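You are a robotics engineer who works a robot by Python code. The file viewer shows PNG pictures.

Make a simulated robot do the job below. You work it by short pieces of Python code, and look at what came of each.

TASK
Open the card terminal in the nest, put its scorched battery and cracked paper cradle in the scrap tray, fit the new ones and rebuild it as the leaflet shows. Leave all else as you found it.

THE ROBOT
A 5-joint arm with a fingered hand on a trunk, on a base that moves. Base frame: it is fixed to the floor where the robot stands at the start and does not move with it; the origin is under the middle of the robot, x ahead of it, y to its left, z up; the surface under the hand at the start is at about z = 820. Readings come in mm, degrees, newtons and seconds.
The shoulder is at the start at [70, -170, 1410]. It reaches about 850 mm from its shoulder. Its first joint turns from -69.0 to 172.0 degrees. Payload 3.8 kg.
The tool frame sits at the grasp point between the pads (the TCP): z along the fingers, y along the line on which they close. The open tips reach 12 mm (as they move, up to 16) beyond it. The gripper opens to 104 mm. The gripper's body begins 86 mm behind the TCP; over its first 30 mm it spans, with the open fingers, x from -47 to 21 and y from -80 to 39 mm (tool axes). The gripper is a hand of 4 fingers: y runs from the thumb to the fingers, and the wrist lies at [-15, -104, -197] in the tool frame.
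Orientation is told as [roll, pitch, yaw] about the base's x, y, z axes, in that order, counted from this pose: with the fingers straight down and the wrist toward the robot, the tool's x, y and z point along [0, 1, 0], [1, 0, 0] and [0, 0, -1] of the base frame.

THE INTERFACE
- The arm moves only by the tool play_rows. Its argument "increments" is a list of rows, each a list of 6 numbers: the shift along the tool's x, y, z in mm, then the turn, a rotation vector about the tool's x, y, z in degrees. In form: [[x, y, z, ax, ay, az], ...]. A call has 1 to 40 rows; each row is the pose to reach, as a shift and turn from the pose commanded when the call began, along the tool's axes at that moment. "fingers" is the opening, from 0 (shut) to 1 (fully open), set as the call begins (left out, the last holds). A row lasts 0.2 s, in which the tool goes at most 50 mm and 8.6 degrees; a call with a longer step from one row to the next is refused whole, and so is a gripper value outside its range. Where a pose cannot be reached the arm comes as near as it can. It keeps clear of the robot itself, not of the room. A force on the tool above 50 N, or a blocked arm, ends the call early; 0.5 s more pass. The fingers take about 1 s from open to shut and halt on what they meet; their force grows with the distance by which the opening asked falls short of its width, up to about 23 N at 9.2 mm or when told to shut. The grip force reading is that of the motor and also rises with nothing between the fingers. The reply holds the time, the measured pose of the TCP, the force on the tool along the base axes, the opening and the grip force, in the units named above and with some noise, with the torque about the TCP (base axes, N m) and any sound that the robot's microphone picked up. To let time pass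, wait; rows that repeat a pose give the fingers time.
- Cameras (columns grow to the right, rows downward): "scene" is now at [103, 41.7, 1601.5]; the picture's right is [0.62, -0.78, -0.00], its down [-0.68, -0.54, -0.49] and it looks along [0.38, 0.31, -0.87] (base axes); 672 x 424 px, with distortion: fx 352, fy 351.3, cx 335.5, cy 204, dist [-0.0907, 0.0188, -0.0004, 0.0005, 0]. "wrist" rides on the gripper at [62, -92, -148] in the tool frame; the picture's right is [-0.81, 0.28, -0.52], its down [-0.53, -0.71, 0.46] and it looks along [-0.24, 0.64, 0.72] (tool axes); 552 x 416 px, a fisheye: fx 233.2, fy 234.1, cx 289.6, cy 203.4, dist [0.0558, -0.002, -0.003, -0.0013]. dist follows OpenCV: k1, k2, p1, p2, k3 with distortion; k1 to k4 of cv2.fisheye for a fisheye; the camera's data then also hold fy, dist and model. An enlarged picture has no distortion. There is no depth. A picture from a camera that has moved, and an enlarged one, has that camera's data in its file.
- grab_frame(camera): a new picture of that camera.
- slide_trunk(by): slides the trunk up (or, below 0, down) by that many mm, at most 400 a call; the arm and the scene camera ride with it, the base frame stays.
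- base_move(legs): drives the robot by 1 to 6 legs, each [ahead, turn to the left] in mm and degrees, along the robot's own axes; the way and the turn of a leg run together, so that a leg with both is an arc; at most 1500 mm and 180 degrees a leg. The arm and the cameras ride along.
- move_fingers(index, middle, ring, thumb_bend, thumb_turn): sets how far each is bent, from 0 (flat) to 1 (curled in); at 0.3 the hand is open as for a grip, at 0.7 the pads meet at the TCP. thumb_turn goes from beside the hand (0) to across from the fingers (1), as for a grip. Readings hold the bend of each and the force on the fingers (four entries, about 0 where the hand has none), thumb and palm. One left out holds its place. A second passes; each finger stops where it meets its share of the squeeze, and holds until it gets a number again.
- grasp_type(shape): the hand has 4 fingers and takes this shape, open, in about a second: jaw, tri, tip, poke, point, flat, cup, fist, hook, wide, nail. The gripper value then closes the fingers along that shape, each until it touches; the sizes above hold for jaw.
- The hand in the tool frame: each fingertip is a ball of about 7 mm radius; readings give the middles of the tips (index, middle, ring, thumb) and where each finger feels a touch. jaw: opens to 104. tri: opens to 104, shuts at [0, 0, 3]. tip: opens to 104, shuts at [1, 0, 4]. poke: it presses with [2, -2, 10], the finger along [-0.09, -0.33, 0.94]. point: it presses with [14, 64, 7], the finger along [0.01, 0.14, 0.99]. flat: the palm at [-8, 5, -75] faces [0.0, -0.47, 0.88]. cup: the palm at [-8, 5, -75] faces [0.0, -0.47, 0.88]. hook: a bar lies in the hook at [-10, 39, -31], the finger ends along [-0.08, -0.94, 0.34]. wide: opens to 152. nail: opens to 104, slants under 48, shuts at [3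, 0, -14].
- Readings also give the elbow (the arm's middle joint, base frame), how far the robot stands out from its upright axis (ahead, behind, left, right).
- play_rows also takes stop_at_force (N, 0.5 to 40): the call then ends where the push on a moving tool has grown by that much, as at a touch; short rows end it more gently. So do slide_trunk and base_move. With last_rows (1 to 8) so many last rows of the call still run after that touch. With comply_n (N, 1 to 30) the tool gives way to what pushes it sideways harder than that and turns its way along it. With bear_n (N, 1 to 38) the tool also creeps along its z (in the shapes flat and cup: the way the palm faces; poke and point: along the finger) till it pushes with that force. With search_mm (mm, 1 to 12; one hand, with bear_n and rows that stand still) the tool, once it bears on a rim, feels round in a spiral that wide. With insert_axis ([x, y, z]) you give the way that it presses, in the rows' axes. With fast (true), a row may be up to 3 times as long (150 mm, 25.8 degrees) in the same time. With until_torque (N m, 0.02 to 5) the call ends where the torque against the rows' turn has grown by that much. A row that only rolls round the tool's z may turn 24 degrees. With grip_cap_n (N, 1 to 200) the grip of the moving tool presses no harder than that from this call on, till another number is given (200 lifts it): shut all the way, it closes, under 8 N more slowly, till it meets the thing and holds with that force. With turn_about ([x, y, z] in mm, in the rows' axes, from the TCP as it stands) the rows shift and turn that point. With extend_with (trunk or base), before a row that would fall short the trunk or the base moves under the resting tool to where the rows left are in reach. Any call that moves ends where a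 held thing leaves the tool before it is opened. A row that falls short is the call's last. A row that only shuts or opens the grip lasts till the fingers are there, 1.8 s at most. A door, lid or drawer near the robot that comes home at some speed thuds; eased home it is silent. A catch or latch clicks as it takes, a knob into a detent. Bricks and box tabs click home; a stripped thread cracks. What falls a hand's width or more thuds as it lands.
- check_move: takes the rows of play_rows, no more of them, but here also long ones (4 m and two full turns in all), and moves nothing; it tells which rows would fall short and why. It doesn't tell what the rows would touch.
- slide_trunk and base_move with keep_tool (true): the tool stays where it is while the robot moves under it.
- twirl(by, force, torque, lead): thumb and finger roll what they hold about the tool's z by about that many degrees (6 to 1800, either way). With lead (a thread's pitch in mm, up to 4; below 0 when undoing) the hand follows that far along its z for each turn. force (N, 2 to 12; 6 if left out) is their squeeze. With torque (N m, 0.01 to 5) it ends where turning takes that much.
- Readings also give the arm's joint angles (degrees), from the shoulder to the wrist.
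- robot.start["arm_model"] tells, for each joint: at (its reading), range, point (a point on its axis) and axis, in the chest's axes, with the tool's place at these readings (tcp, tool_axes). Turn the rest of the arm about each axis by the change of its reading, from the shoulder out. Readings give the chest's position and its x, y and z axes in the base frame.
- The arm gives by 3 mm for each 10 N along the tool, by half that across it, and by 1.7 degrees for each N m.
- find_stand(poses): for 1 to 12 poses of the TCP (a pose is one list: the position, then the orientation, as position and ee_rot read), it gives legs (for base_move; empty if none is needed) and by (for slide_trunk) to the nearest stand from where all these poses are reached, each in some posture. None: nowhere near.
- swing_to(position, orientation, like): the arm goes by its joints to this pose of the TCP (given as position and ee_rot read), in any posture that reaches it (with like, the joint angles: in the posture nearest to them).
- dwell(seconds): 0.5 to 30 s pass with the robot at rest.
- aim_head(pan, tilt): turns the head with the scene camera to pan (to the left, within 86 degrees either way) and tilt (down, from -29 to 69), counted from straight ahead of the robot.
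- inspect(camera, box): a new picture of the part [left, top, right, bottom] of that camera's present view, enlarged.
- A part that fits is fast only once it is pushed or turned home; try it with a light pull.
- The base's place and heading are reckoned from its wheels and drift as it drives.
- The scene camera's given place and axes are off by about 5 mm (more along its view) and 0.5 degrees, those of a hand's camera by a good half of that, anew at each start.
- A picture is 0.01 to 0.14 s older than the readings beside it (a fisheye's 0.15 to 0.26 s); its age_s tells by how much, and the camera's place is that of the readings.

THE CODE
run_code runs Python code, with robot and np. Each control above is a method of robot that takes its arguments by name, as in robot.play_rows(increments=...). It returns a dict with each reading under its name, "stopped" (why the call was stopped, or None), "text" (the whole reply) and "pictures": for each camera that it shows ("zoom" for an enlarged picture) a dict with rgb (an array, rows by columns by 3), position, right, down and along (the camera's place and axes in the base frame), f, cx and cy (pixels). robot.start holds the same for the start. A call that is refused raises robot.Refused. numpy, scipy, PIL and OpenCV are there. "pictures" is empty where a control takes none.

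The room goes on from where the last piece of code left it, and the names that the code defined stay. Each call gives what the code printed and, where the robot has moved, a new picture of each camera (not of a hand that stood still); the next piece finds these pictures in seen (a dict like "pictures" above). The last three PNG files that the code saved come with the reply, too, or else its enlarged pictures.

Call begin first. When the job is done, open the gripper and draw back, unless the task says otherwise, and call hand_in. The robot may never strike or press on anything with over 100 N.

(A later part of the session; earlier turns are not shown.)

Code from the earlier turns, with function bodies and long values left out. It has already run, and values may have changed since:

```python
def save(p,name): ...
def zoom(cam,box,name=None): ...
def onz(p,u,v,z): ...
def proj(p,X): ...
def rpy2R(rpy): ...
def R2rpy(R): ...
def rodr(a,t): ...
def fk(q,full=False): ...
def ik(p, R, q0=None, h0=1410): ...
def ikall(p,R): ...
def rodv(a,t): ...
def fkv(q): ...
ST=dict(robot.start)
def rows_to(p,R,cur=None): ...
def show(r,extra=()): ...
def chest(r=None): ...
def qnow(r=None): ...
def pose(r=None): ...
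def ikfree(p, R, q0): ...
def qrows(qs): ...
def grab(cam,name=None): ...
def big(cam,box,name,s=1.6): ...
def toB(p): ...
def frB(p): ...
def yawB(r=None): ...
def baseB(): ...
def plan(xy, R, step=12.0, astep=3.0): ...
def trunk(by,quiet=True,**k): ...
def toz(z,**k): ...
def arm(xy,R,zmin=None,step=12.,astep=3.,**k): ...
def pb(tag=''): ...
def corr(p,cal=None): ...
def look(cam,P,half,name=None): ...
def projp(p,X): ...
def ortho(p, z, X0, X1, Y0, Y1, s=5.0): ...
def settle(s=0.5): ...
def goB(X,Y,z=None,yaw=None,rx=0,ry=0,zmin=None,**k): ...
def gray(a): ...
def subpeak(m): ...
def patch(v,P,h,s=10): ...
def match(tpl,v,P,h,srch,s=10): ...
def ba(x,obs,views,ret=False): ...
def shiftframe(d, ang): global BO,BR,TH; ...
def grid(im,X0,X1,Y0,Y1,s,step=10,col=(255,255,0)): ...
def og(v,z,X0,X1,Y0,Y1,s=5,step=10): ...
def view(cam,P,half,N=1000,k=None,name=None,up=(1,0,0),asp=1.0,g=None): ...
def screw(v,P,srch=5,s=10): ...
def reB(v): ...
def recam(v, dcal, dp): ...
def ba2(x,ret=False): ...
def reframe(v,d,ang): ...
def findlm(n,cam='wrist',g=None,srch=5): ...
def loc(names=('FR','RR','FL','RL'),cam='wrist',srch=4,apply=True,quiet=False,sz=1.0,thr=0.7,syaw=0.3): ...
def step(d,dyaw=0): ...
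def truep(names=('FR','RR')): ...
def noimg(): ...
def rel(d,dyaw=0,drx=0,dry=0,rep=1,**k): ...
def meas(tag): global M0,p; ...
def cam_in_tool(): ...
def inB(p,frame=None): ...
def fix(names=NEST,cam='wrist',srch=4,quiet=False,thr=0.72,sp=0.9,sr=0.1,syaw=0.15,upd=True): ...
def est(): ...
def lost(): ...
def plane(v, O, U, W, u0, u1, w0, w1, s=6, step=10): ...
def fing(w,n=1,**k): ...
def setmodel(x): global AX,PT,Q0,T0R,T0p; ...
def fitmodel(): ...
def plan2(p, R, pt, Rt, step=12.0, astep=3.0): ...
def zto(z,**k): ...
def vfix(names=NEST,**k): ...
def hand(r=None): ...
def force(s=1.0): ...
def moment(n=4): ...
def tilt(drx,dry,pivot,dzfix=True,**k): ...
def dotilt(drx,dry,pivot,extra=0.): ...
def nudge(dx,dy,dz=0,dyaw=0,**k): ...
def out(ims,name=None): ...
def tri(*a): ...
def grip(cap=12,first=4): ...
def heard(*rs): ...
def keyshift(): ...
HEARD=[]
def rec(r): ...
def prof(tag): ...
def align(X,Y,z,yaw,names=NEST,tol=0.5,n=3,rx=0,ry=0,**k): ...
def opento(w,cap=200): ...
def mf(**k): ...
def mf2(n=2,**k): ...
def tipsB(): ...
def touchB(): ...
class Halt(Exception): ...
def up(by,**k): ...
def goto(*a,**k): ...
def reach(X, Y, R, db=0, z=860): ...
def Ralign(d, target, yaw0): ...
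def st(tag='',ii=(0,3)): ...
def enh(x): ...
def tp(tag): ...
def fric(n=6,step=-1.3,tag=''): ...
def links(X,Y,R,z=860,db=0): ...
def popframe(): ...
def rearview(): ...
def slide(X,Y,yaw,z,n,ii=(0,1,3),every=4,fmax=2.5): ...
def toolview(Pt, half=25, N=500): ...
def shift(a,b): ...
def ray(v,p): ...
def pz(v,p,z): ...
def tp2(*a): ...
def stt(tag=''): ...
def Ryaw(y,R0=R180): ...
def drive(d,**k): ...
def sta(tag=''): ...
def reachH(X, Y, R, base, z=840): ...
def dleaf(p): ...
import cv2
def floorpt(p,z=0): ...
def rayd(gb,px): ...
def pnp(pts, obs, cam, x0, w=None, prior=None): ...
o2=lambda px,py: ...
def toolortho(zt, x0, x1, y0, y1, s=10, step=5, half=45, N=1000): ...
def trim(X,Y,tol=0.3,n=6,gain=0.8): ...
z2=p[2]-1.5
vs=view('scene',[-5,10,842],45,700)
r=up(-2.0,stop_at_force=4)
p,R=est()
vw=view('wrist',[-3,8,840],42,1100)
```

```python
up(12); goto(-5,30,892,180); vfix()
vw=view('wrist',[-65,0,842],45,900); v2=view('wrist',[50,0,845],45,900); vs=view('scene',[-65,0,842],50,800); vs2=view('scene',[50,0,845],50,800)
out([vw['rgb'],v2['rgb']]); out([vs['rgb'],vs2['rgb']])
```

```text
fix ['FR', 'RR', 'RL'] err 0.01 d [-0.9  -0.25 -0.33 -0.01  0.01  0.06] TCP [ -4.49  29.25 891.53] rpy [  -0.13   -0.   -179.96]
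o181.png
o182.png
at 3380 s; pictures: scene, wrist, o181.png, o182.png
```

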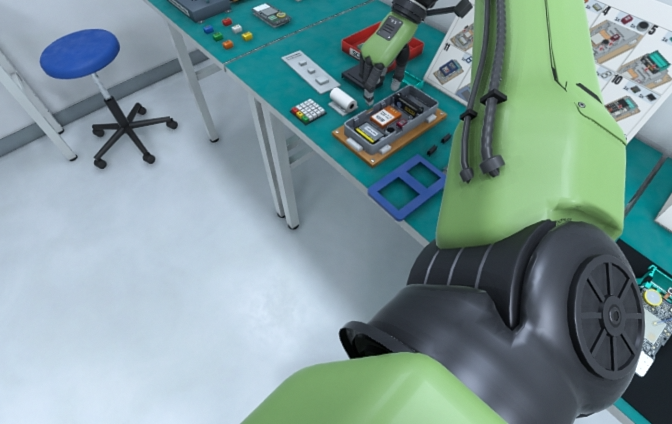

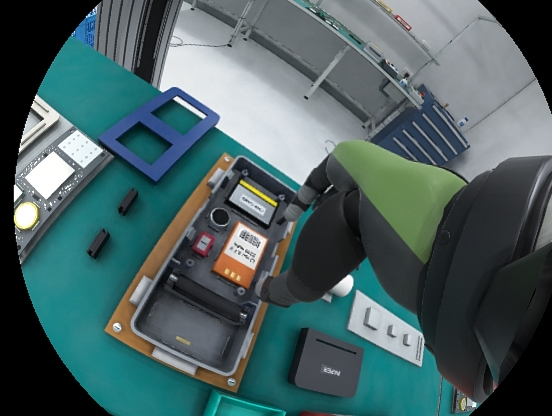

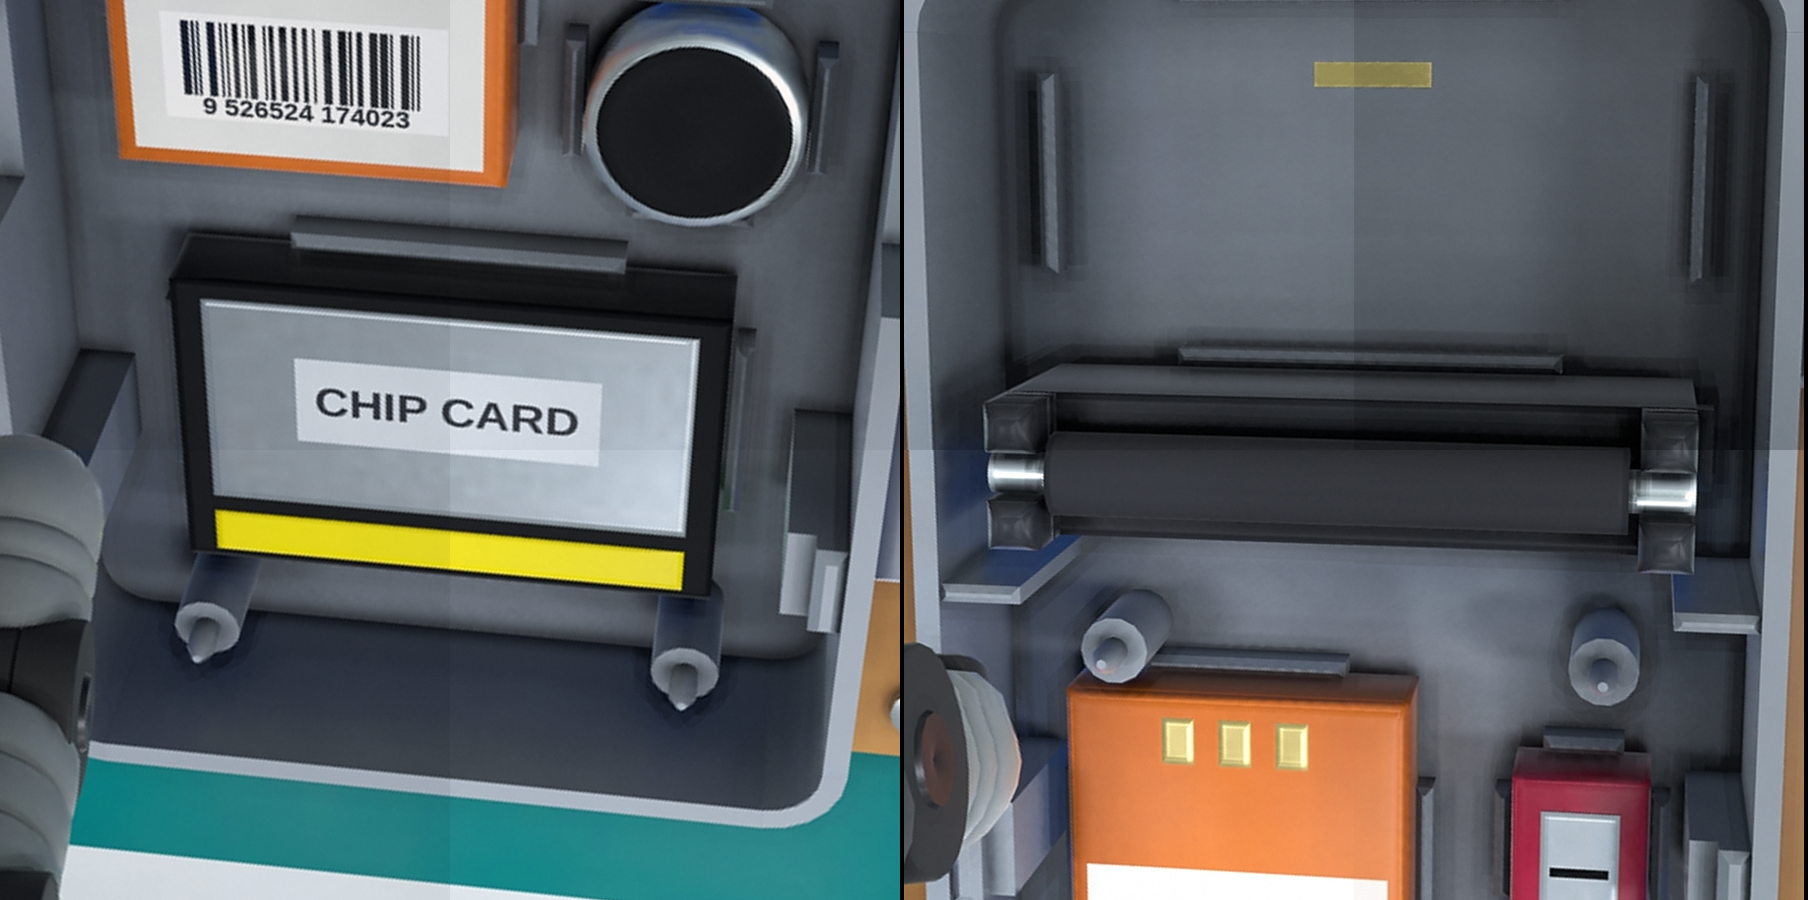

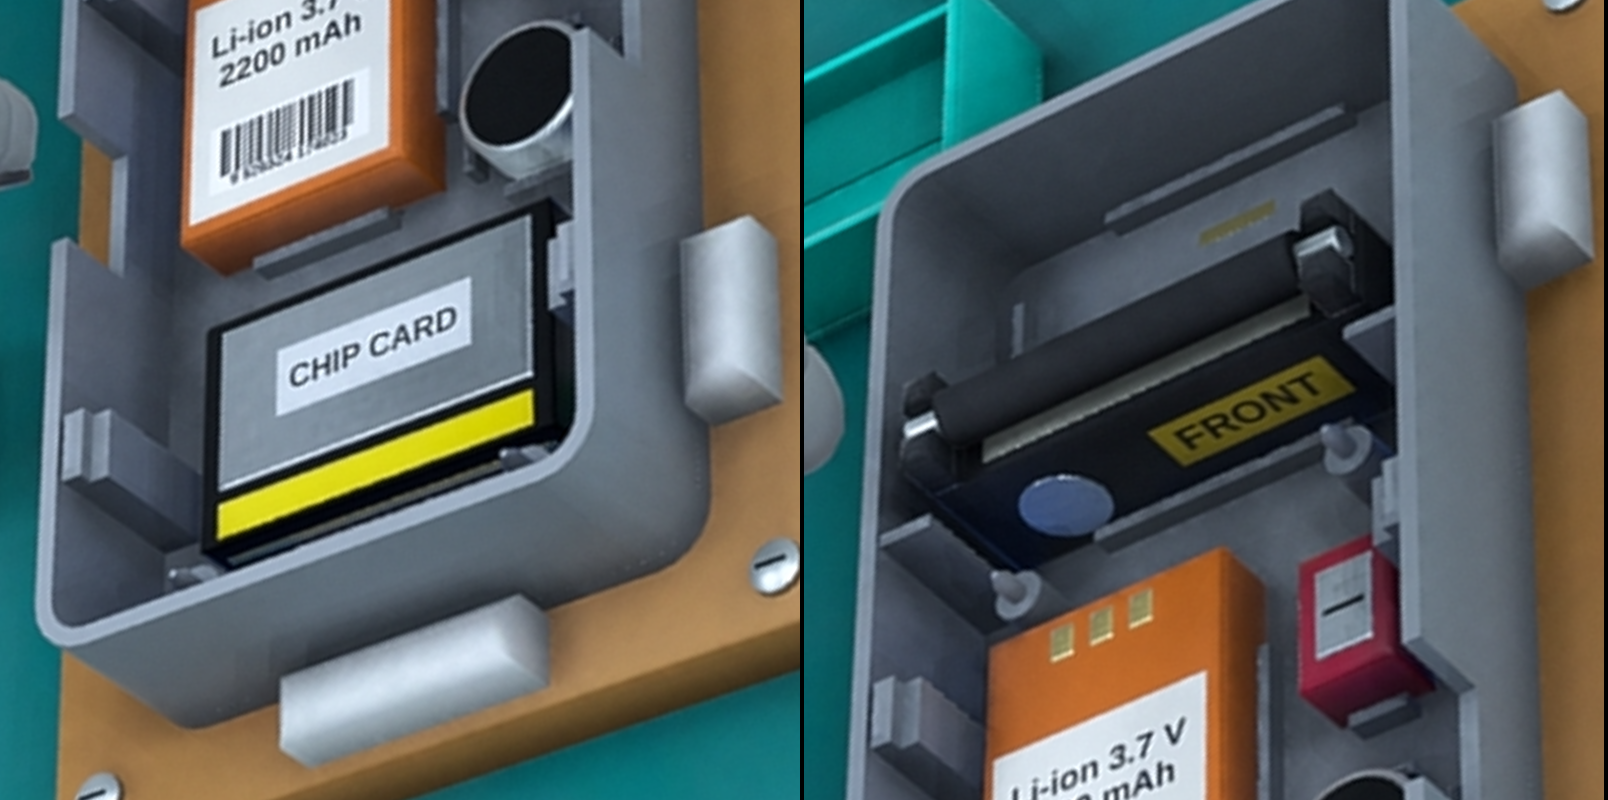

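```python
rec(robot.grasp_type(shape='poke')); print(ST['fingertips'])
goto(-3,14.7,885,90); vfix(); vfix()
def press(X,Y,ztop,F=5,look=True):
    # X,Y: the point to be pressed, at yaw 90
    goto(X+2,Y+2,max(est()[0][2],ztop+22),90); vfix(quiet=True); trim(X+2,Y+2,tol=0.7)
    zto(ztop+14); n=len(HEARD); r=up(-9,stop_at_force=F); f=force(0.6); print('pressed at z',(est()[0][2]-10).round(1),'F',f,'touch',touchB(),'heard',HEARD[n:]); 
    return HEARD[n:]
h=press(-4.85,12.7,845.6)
```

```text
[[2.0, 5.2, 3.4], [-9.4, -3.8, -44.9], [-25.2, -6.9, -49.0], [11.2, 1.6, -38.9]]
fix ['FR', 'RR', 'FL'] err 0.02 d [ 1.08  1.02 -0.42  0.   -0.08  0.03] TCP [ -3.19  14.12 883.5 ] rpy [-0.16  0.28 90.03]
fix ['FR', 'RR', 'FL'] err 0.02 d [ 1.09  0.78 -0.35  0.01 -0.07  0.06] TCP [ -3.11  14.07 883.4 ] rpy [-0.15  0.28 90.05]
trim [ -2.52  14.79 884.51] [ 0.26  0.01 90.04] steps 1
   >> 3397.7 heard: snap
t 3397.7 pos [532.7, 197.2, 853.8] rot [0.2, -0.1, 97.4] F [0.6, 0.5, 3.5] w 0.0 h 1256.8 q [-53.4, 102.1, 90.6, -2.8, 105.5] stop the force on the tool changed by as much as was asked; the commanded pose is now the measured one
   !! heard: snap
pressed at z 844.2 F [ 0.24 -0.5   3.68] touch [array([ -7. ,  17.6, 842.9]), None, None, None] heard [(3397.7, 'heard: snap')]
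at 3398 s; pictures: scene, wrist, 8226_zoom.png, 8227_zoom.png, 8228_zoom.png
```

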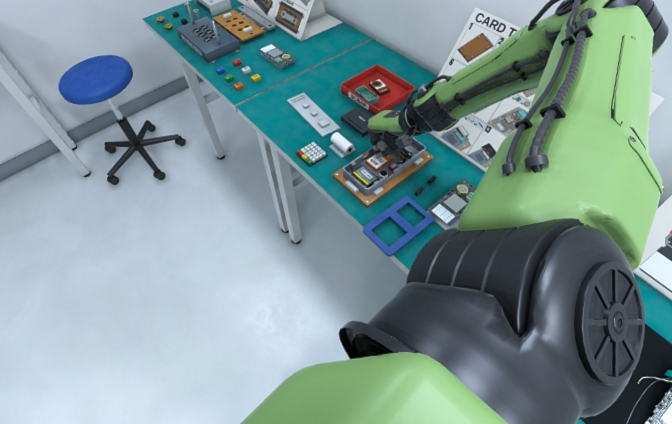

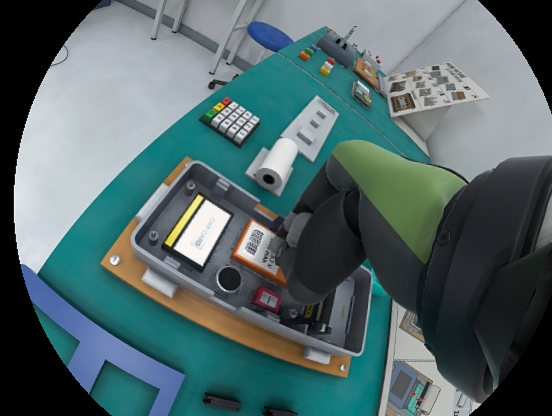

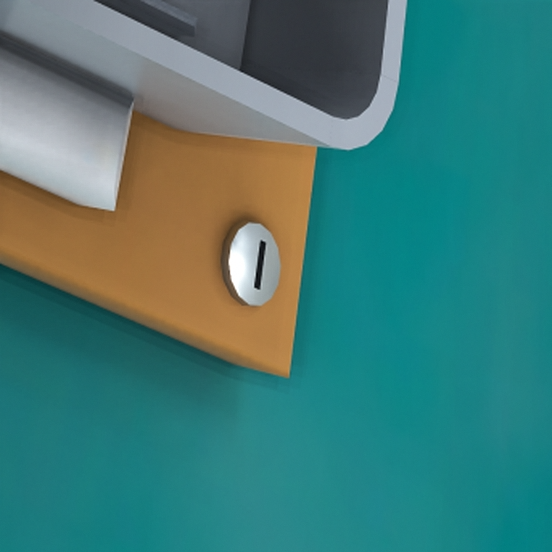

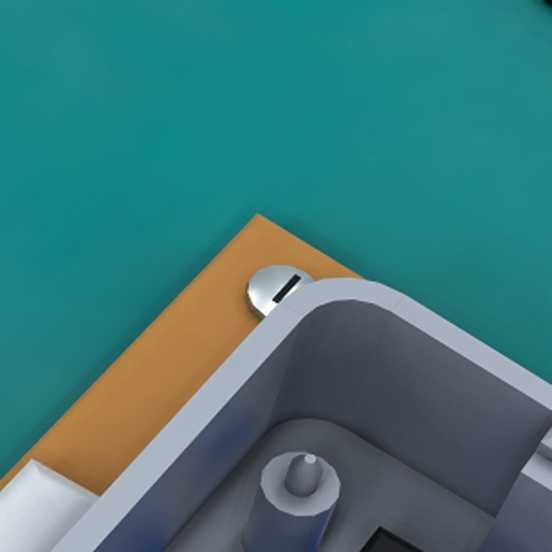

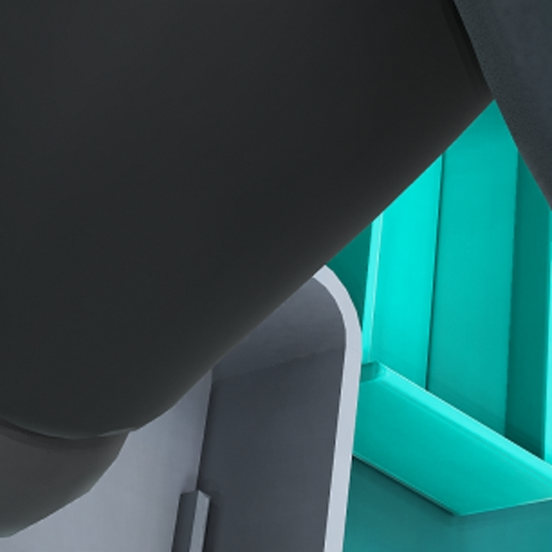

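```python
def press(X,Y,ztop,F=5,zsafe=878):
    # X,Y: the point to be pressed, at yaw 90
    if est()[0][2]<zsafe: zto(zsafe)
    goto(X+2.5,Y-4.5,max(zsafe,ztop+20),90); vfix(quiet=True); trim(X+2.5,Y-4.5,tol=0.7)
    zto(ztop+14); n=len(HEARD); r=up(-9,stop_at_force=F); f=force(0.6); print('pressed at z',(est()[0][2]-10).round(1),'F',f,'touch',touchB()[:1],'heard',HEARD[n:]); 
    return HEARD[n:]
h=press(-62,0,843.5); noimg()
```

```text
trim [-59.33  -4.04 878.39] [ 0.25 -0.03 90.06] steps 1
   >> 3405.6 heard: snap
t 3405.6 pos [479.6, 170.0, 852.6] rot [0.2, -0.1, 97.4] F [1.1, -0.4, 2.4] w 0.0 h 1266.3 q [-53.4, 101.0, 102.8, -15.0, 104.3] stop the force on the tool changed by as much as was asked; the commanded pose is now the measured one
   !! heard: snap
pressed at z 843.6 F [-0.02 -0.21  3.4 ] touch [array([-64.7,  -0.7, 842.8])] heard [(3405.6, 'heard: snap')]
at 3406 s; pictures: scene, wrist, a.png
```

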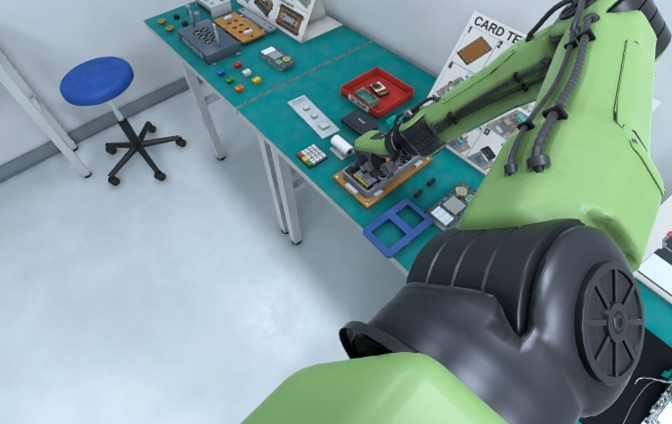

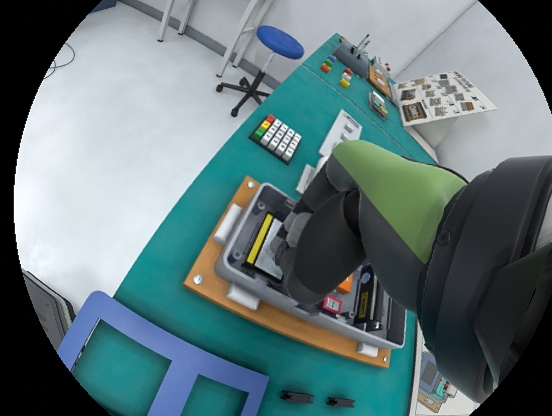

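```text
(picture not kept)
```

```python
zto(890); rec(robot.grasp_type(shape='tri')); opento(70); print(ST['fingertips'])
for db in (0,100,200):
    print(db,reach(132,30,rpy2R([0,0,90]),db,840),reach(76.5,-43,rpy2R([0,0,90]),db,850),reach(76.5,-43,rpy2R([0,0,115]),db,850),reach(76.5,-43,rpy2R([0,0,65]),db,850))
print(baseB()); noimg()
```

```text
[[9.7, 41.6, 4.2], [-8.8, 42.4, 4.2], [-24.9, -7.3, -55.6], [-0.7, -42.7, 3.1]]
0 (array([-54., 104.,  60.,  27., 107.]), 1175, True) (array([-53.,  91.,  77.,  10.,  94.]), 1284, True) (array([-54.,  95.,  67.,  35.,  78.]), 1250, True) (array([-58.,  95.,  86., -13., 119.]), 1295, True)
100 (array([-53.,  89.,  64.,  24.,  92.]), 1261, True) (array([-52.,  74.,  74.,  14.,  78.]), 1353, True) (array([-57.,  82.,  67.,  36.,  65.]), 1316, True) (array([-51.,  71.,  82., -10.,  94.]), 1369, True)
200 (array([-52.,  75.,  60.,  28.,  78.]), 1324, True) (array([-52.,  62.,  64.,  23.,  65.]), 1406, True) (array([-59.,  71.,  61.,  42.,  54.]), 1357, True) (array([-43.,  51.,  63.,   5.,  73.]), 1457, True)
[-492.81 -440.94   94.31]
at 3410 s; pictures: scene, wrist, a.png
```

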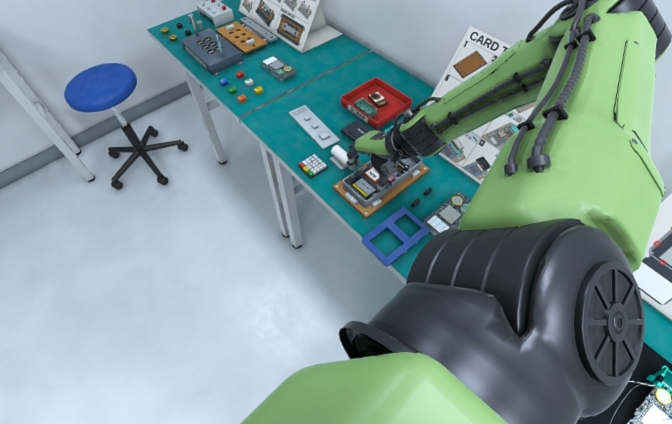

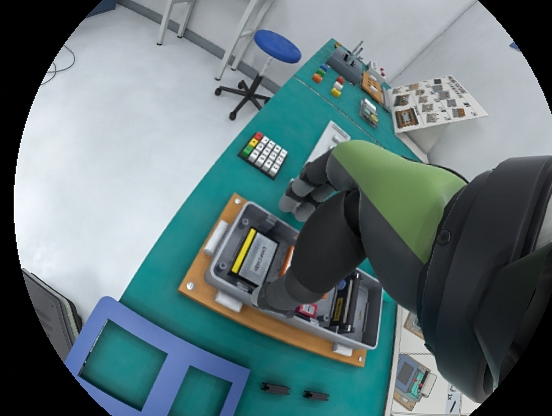

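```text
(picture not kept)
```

```python
for db in (0,100,200): print(db,links(132,30,rpy2R([0,0,90]),838,db))
print(links(132,74,rpy2R([0,0,90]),883,236))
vs=view('scene',[132,73,830],60,700); out([vs['rgb']])
```

```text
0 (array([-54., 104.,  60.,  27., 107.]), [[-327, -362, 1172], [-3, -255, 1198], [147, -74, 1035], [147, -42, 991]])
100 (array([-53.,  89.,  64.,  24.,  92.]), [[-334, -262, 1259], [5, -227, 1231], [147, -74, 1035], [147, -42, 991]])
200 (array([-52.,  75.,  60.,  28.,  78.]), [[-341, -162, 1321], [-9, -191, 1244], [147, -74, 1035], [147, -42, 991]])
(array([-53.,  76.,  60.,  28.,  79.]), [[-343, -126, 1360], [-10, -149, 1287], [147, -30, 1080], [147, 2, 1036]])
o183.png
at 3410 s; pictures: o183.png
```

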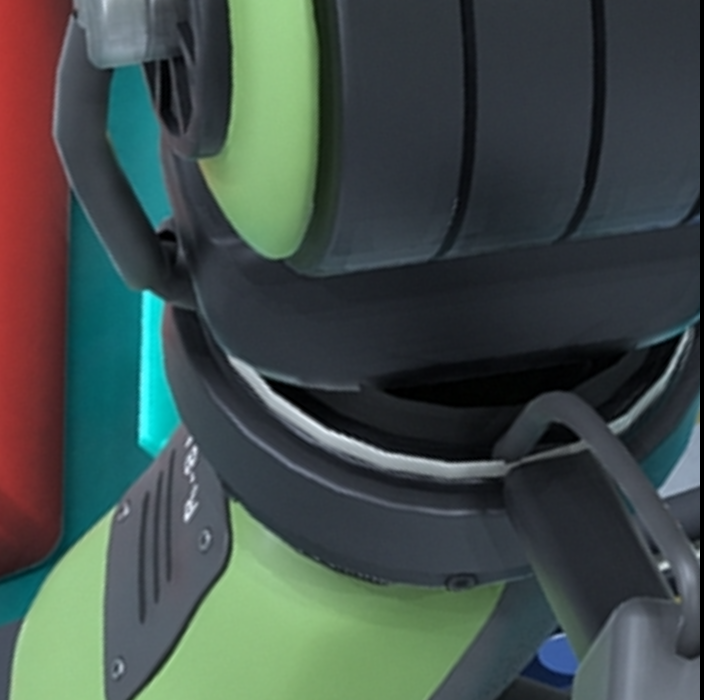

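```python
goto(80,20,885,90); vfix(); goto(130,30,872,90,stop_at_force=6); vfix(); vfix(); p,R=est()
vw=view('wrist',[132,73,830],50,1000); vs=view('scene',[132,73,830],60,700)
out([og(vw,837.2,105,160,30,115,10,5),vs['rgb']])
```

```text
fix ['FR', 'RR'] err 0.01 d [ 0.09  1.45 -0.5   0.05 -0.01  0.02] TCP [ 79.91  21.42 885.65] rpy [ 0.18 -0.   90.04]
fix ['RR', 'RL'] err 0.02 d [ 0.46  1.31 -0.49  0.03 -0.01  0.1 ] TCP [129.65  30.57 871.66] rpy [-0.43 -0.11 90.1 ]
fix ['RR', 'RL'] err 0.02 d [ 0.12  1.04 -0.34  0.03 -0.    0.05] TCP [129.6   30.46 871.56] rpy [-0.41 -0.11 90.07]
o184.png
at 3420 s; pictures: scene, wrist, o184.png
```

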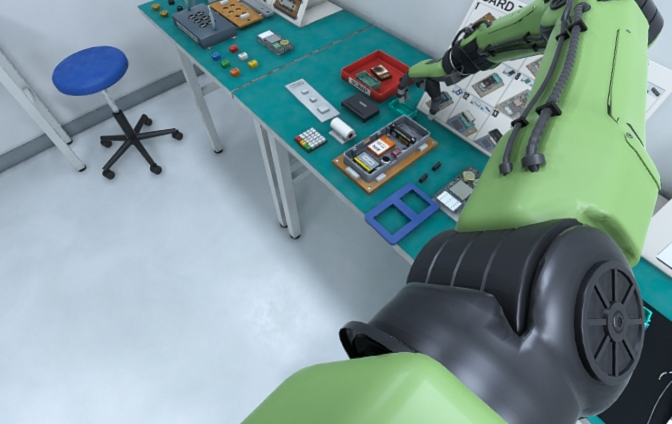

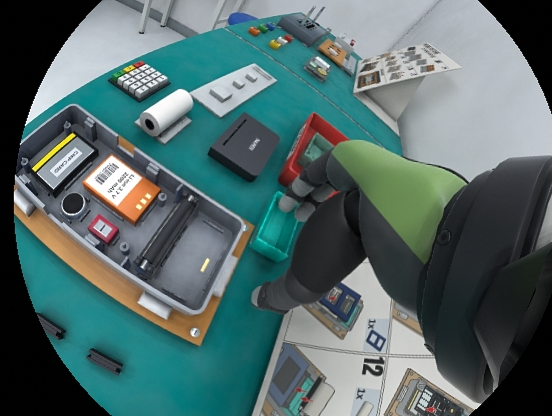

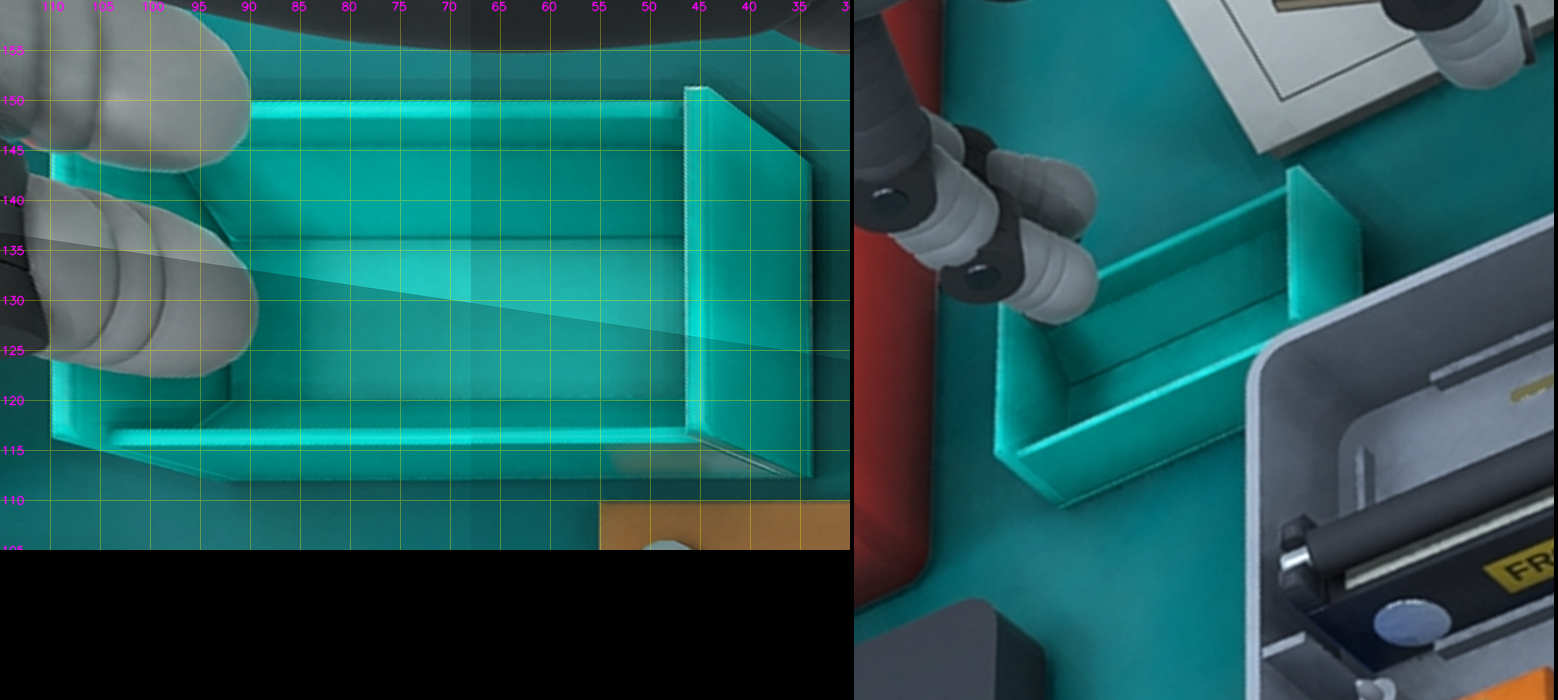

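```python
nudge(3.8,1.2); zto(853,stop_at_force=3); vfix(); trim(133.5,31.7,tol=0.5); sta('pre')
zto(845,stop_at_force=2); sta('845')
for i in range(4):
    r=up(-2,stop_at_force=2); sta('d%d'%i)
    if r['stopped'] or force(0.6)[2]>0.8: break
vfix(); vw=view('wrist',[132,73,830],45,900); vs=view('scene',[132,73,830],50,700)
out([vw['rgb'],vs['rgb']])
```

```text
fix ['RR', 'RL'] err 0.01 d [ 0.43  0.09  0.46  0.01 -0.02  0.05] TCP [133.26  31.8  852.87] rpy [-0.43 -0.04 90.05]
trim [133.26  31.8  852.87] [-0.43 -0.04 90.05] steps 0
pre tcp [133.3  31.8 852.9] F [-0.21 -0.   -0.52] ff [0.1, 0.1, 0.0, 0.0, 0.0, 0.0] tips [[126.2, 73.9, 848.5], [142.1, 74.2, 848.8]] touch []
845 tcp [133.3  31.8 845. ] F [-0.62  0.04 -0.03] ff [0.1, 0.1, 0.0, 0.1, 0.1, 0.0] tips [[126.2, 73.9, 840.6], [142.1, 74.2, 840.9]] touch []
d0 tcp [133.3  31.8 843. ] F [-0.09  0.15  0.35] ff [0.1, 0.1, 0.1, 0.0, 0.0, 0.0] tips [[126.2, 73.9, 838.6], [142.1, 74.2, 838.9]] touch []
d1 tcp [133.3  31.8 841. ] F [ 0.3   0.45 -0.42] ff [0.2, 0.2, 0.0, 0.0, 0.0, 0.0] tips [[126.2, 73.9, 836.6], [142.1, 74.2, 836.9]] touch []
t 3430.9 pos [664.9, 227.7, 837.8] rot [-0.4, 0.0, 97.3] F [-0.9, -0.3, 0.4] w 71.3 h 1172.4 q [-53.6, 104.0, 60.0, 27.3, 106.9] stop the force on the tool changed by as much as was asked; the commanded pose is now the measured one
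d2 tcp [133.3  31.8 838.4] F [-0.64 -0.44  0.81] ff [0.3, 0.7, 0.1, 0.0, 0.0, 0.1] tips [[126.2, 73.9, 833.9], [142.1, 74.2, 834.2]] touch [None, [146.6, 74.4, 826.2], None, None]
fix ['RR', 'RL'] err 0.01 d [ 0.13  0.52  0.01  0.01 -0.    0.05] TCP [133.82  31.46 839.34] rpy [-0.53 -0.12 90.09]
o185.png
at 3432 s; pictures: scene, wrist, o185.png
```

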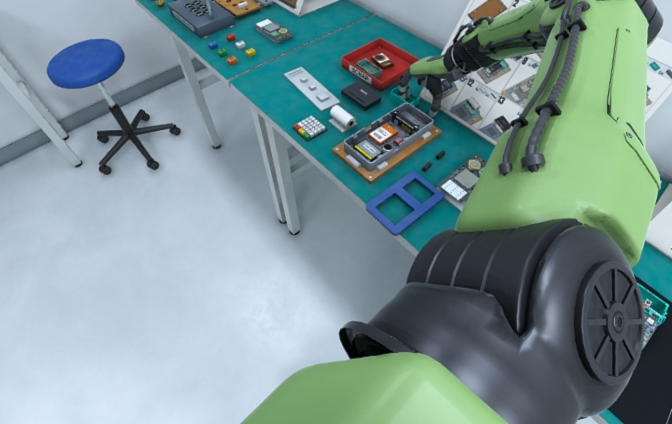

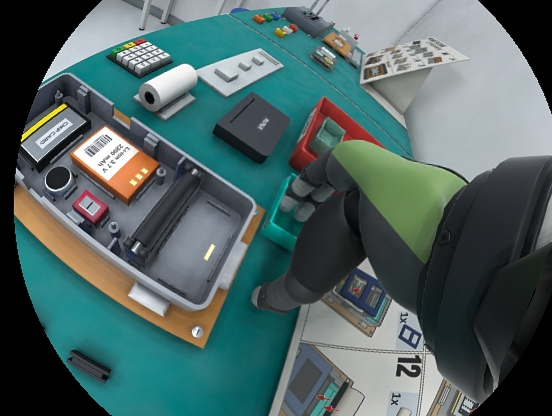

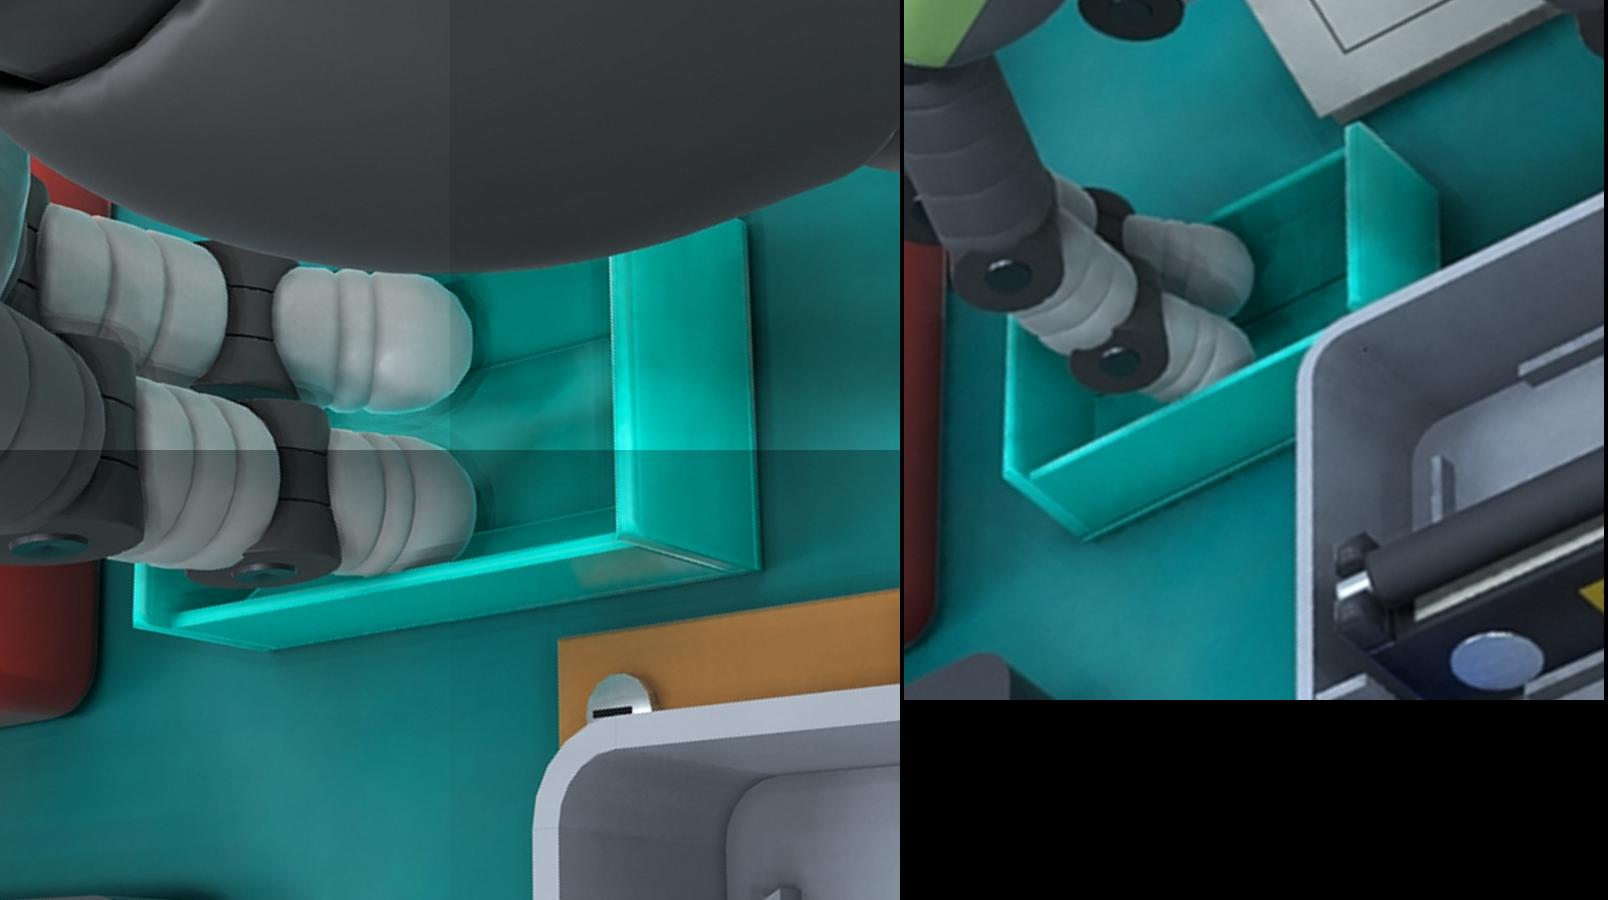

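```python
r=up(-1.2,stop_at_force=2); sta('d'); up(6); vfix(); sta('lift')
vw=view('wrist',[132,73,834],45,900); vs=view('scene',[132,73,830],50,700)
out([vw['rgb'],vs['rgb']])
```

```text
d tcp [133.8  31.5 838.1] F [-0.5  -0.18  1.32] ff [0.5, 1.4, 0.1, 0.0, 0.0, 0.0] tips [[126.7, 73.6, 833.8], [143.3, 73.1, 834.5]] touch [[119.9, 75.6, 831.6], [147.1, 73.8, 826.2], None, None]
fix ['RR'] err 0.01 d [ 0.61  1.72  0.19  0.05 -0.02  0.02] TCP [133.73  31.8  844.82] rpy [-0.24 -0.13 90.11]
lift tcp [133.7  31.8 844.8] F [-0.09  0.3  -0.25] ff [0.4, 0.5, 0.0, 0.0, 0.0, 0.0] tips [[125.3, 74.7, 840.6], [143.2, 73.4, 841.2]] touch [[118.5, 73.9, 842.7], [146.9, 73.4, 835.1], None, None]
o186.png
at 3435 s; pictures: scene, wrist, o186.png
```

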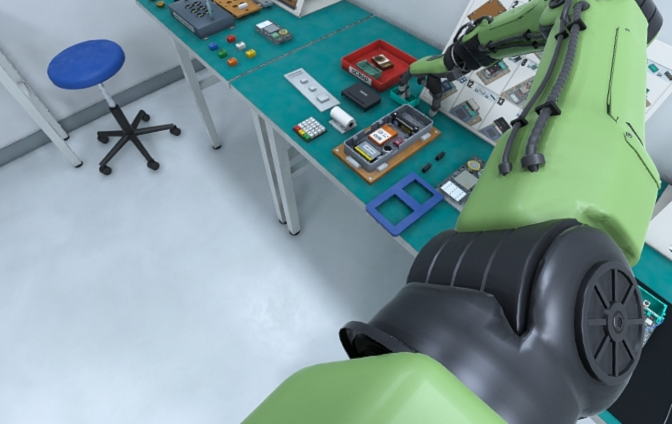

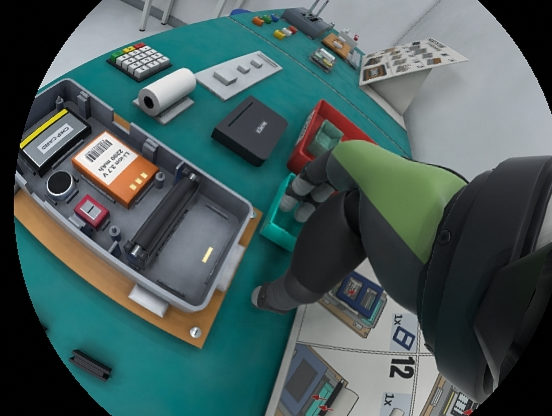

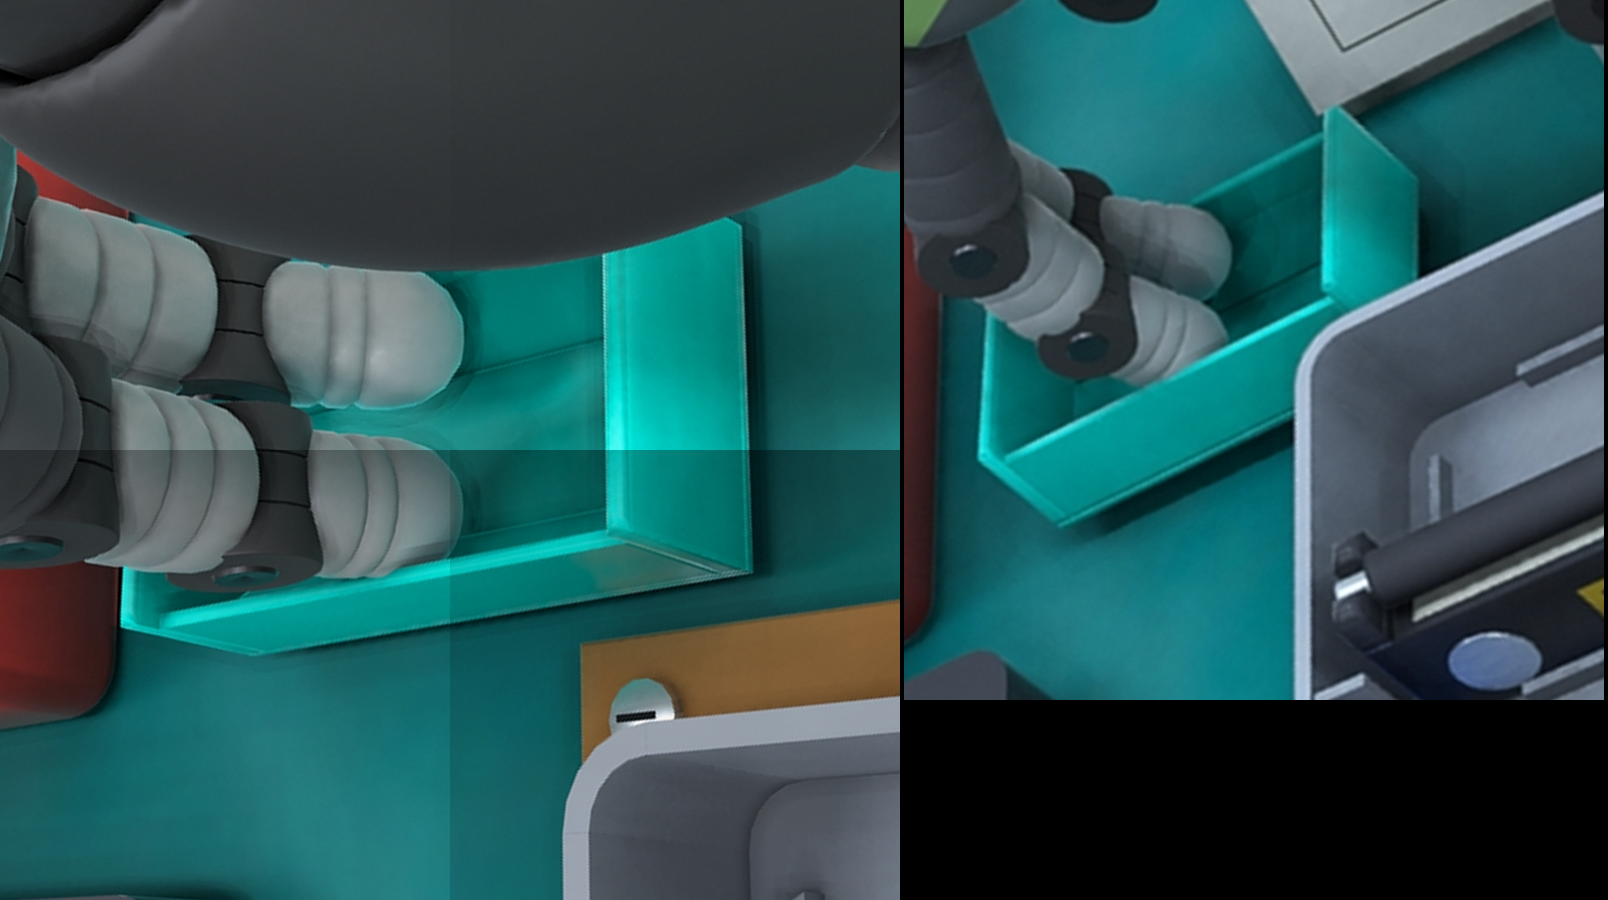

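```python
t0=toolview([0,28,10],30,700); settle(8); t1=toolview([0,28,10],30,700); sta('hold')
a=cv2.cvtColor(t0['rgb'],cv2.COLOR_RGB2GRAY); b=cv2.cvtColor(t1['rgb'],cv2.COLOR_RGB2GRAY)
out([t1['rgb'],np.dstack([a,b,b])])
```

```text
hold tcp [133.7  31.8 844.8] F [ 0.24  0.09 -0.2 ] ff [0.1, 0.0, 0.1, 0.1, 0.0, 0.0] tips [[125.3, 74.7, 840.6], [142.9, 74.2, 841.0]] touch []
o187.png
at 3444 s; pictures: scene, wrist, o187.png
```

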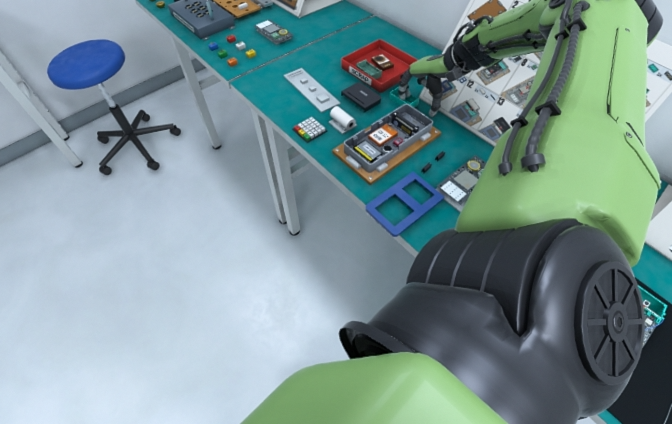

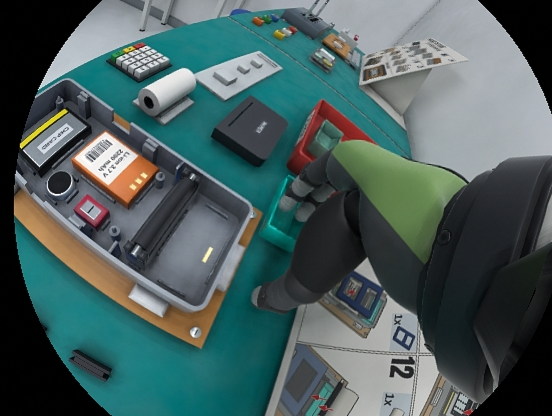

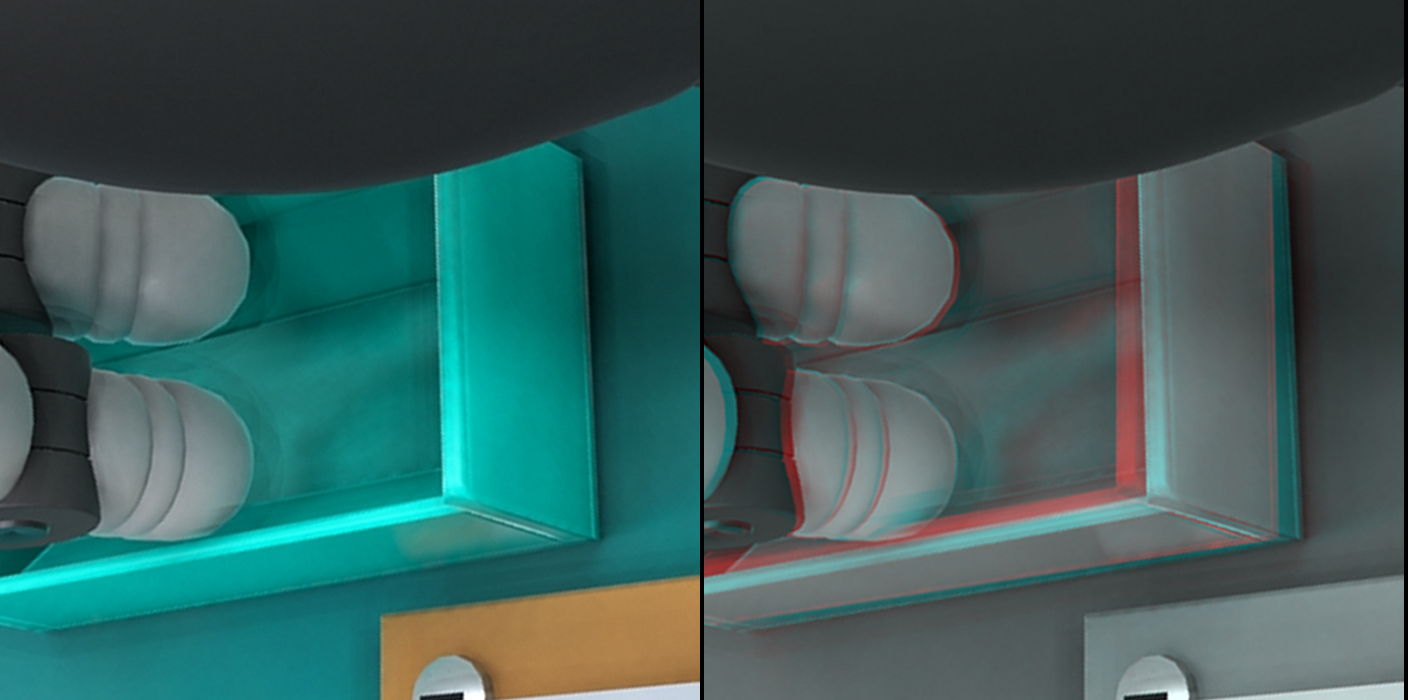

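```python
up(12); print(ST['bend']); b=ST['bend']
def tipsavg(n=6):
    T=[]
    for i in range(n):
        up(0.06); up(-0.06); T.append(ST['fingertips'])
    return np.mean(T,0).round(1).tolist()
for bi,bm in ((b[0],b[1]),(b[0]+0.03,b[1]-0.03),(b[0],b[1])):
    mf(index=bi,middle=bm); settle(); print(bi,bm,ST['bend'],ST['fingertips'])
noimg()
```

```text
[0.43, 0.43, 0.95, 0.43, 0.99]
0.43 0.43 [0.43, 0.43, 0.95, 0.43, 0.99] [[6.1, 42.1, 4.7], [-11.7, 41.2, 4.1], [-24.9, -7.3, -55.6], [-0.7, -42.7, 3.1]]
0.45999999999999996 0.4 [0.46, 0.4, 0.95, 0.43, 0.99] [[6.2, 38.6, 3.8], [-11.5, 45.9, 4.7], [-24.9, -7.3, -55.6], [-0.7, -42.7, 3.1]]
0.43 0.43 [0.43, 0.43, 0.95, 0.43, 0.99] [[6.2, 41.7, 4.3], [-11.0, 41.8, 3.6], [-24.9, -7.3, -55.6], [-0.7, -42.7, 3.1]]
at 3449 s; pictures: scene, wrist, a.png
```

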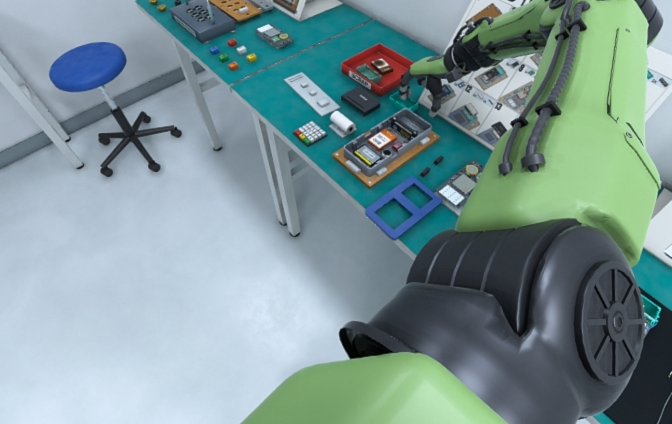

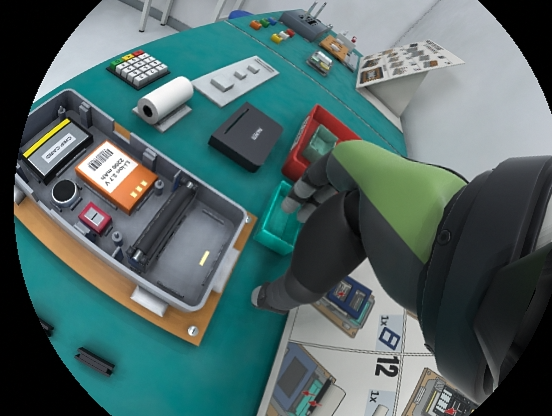

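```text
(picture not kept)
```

```python
up(12); nudge(-3.2,0); vfix(); vfix(); p,R=est()
vw=view('wrist',[132,73,830],50,1000)
out([og(vw,837.2,105,160,30,115,10,5),og(vw,840.1,105,160,30,115,10,5)])
```

```text
fix ['RR', 'RL'] err 0.02 d [ 0.16  0.37 -0.57 -0.01 -0.    0.11] TCP [130.35  31.08 867.9 ] rpy [-0.46 -0.06 90.07]
fix ['RR', 'RL'] err 0.02 d [ 0.33  0.53 -0.53 -0.   -0.01  0.09] TCP [130.41  31.22 867.96] rpy [-0.47 -0.07 90.09]
o188.png
at 3452 s; pictures: scene, wrist, o188.png
```

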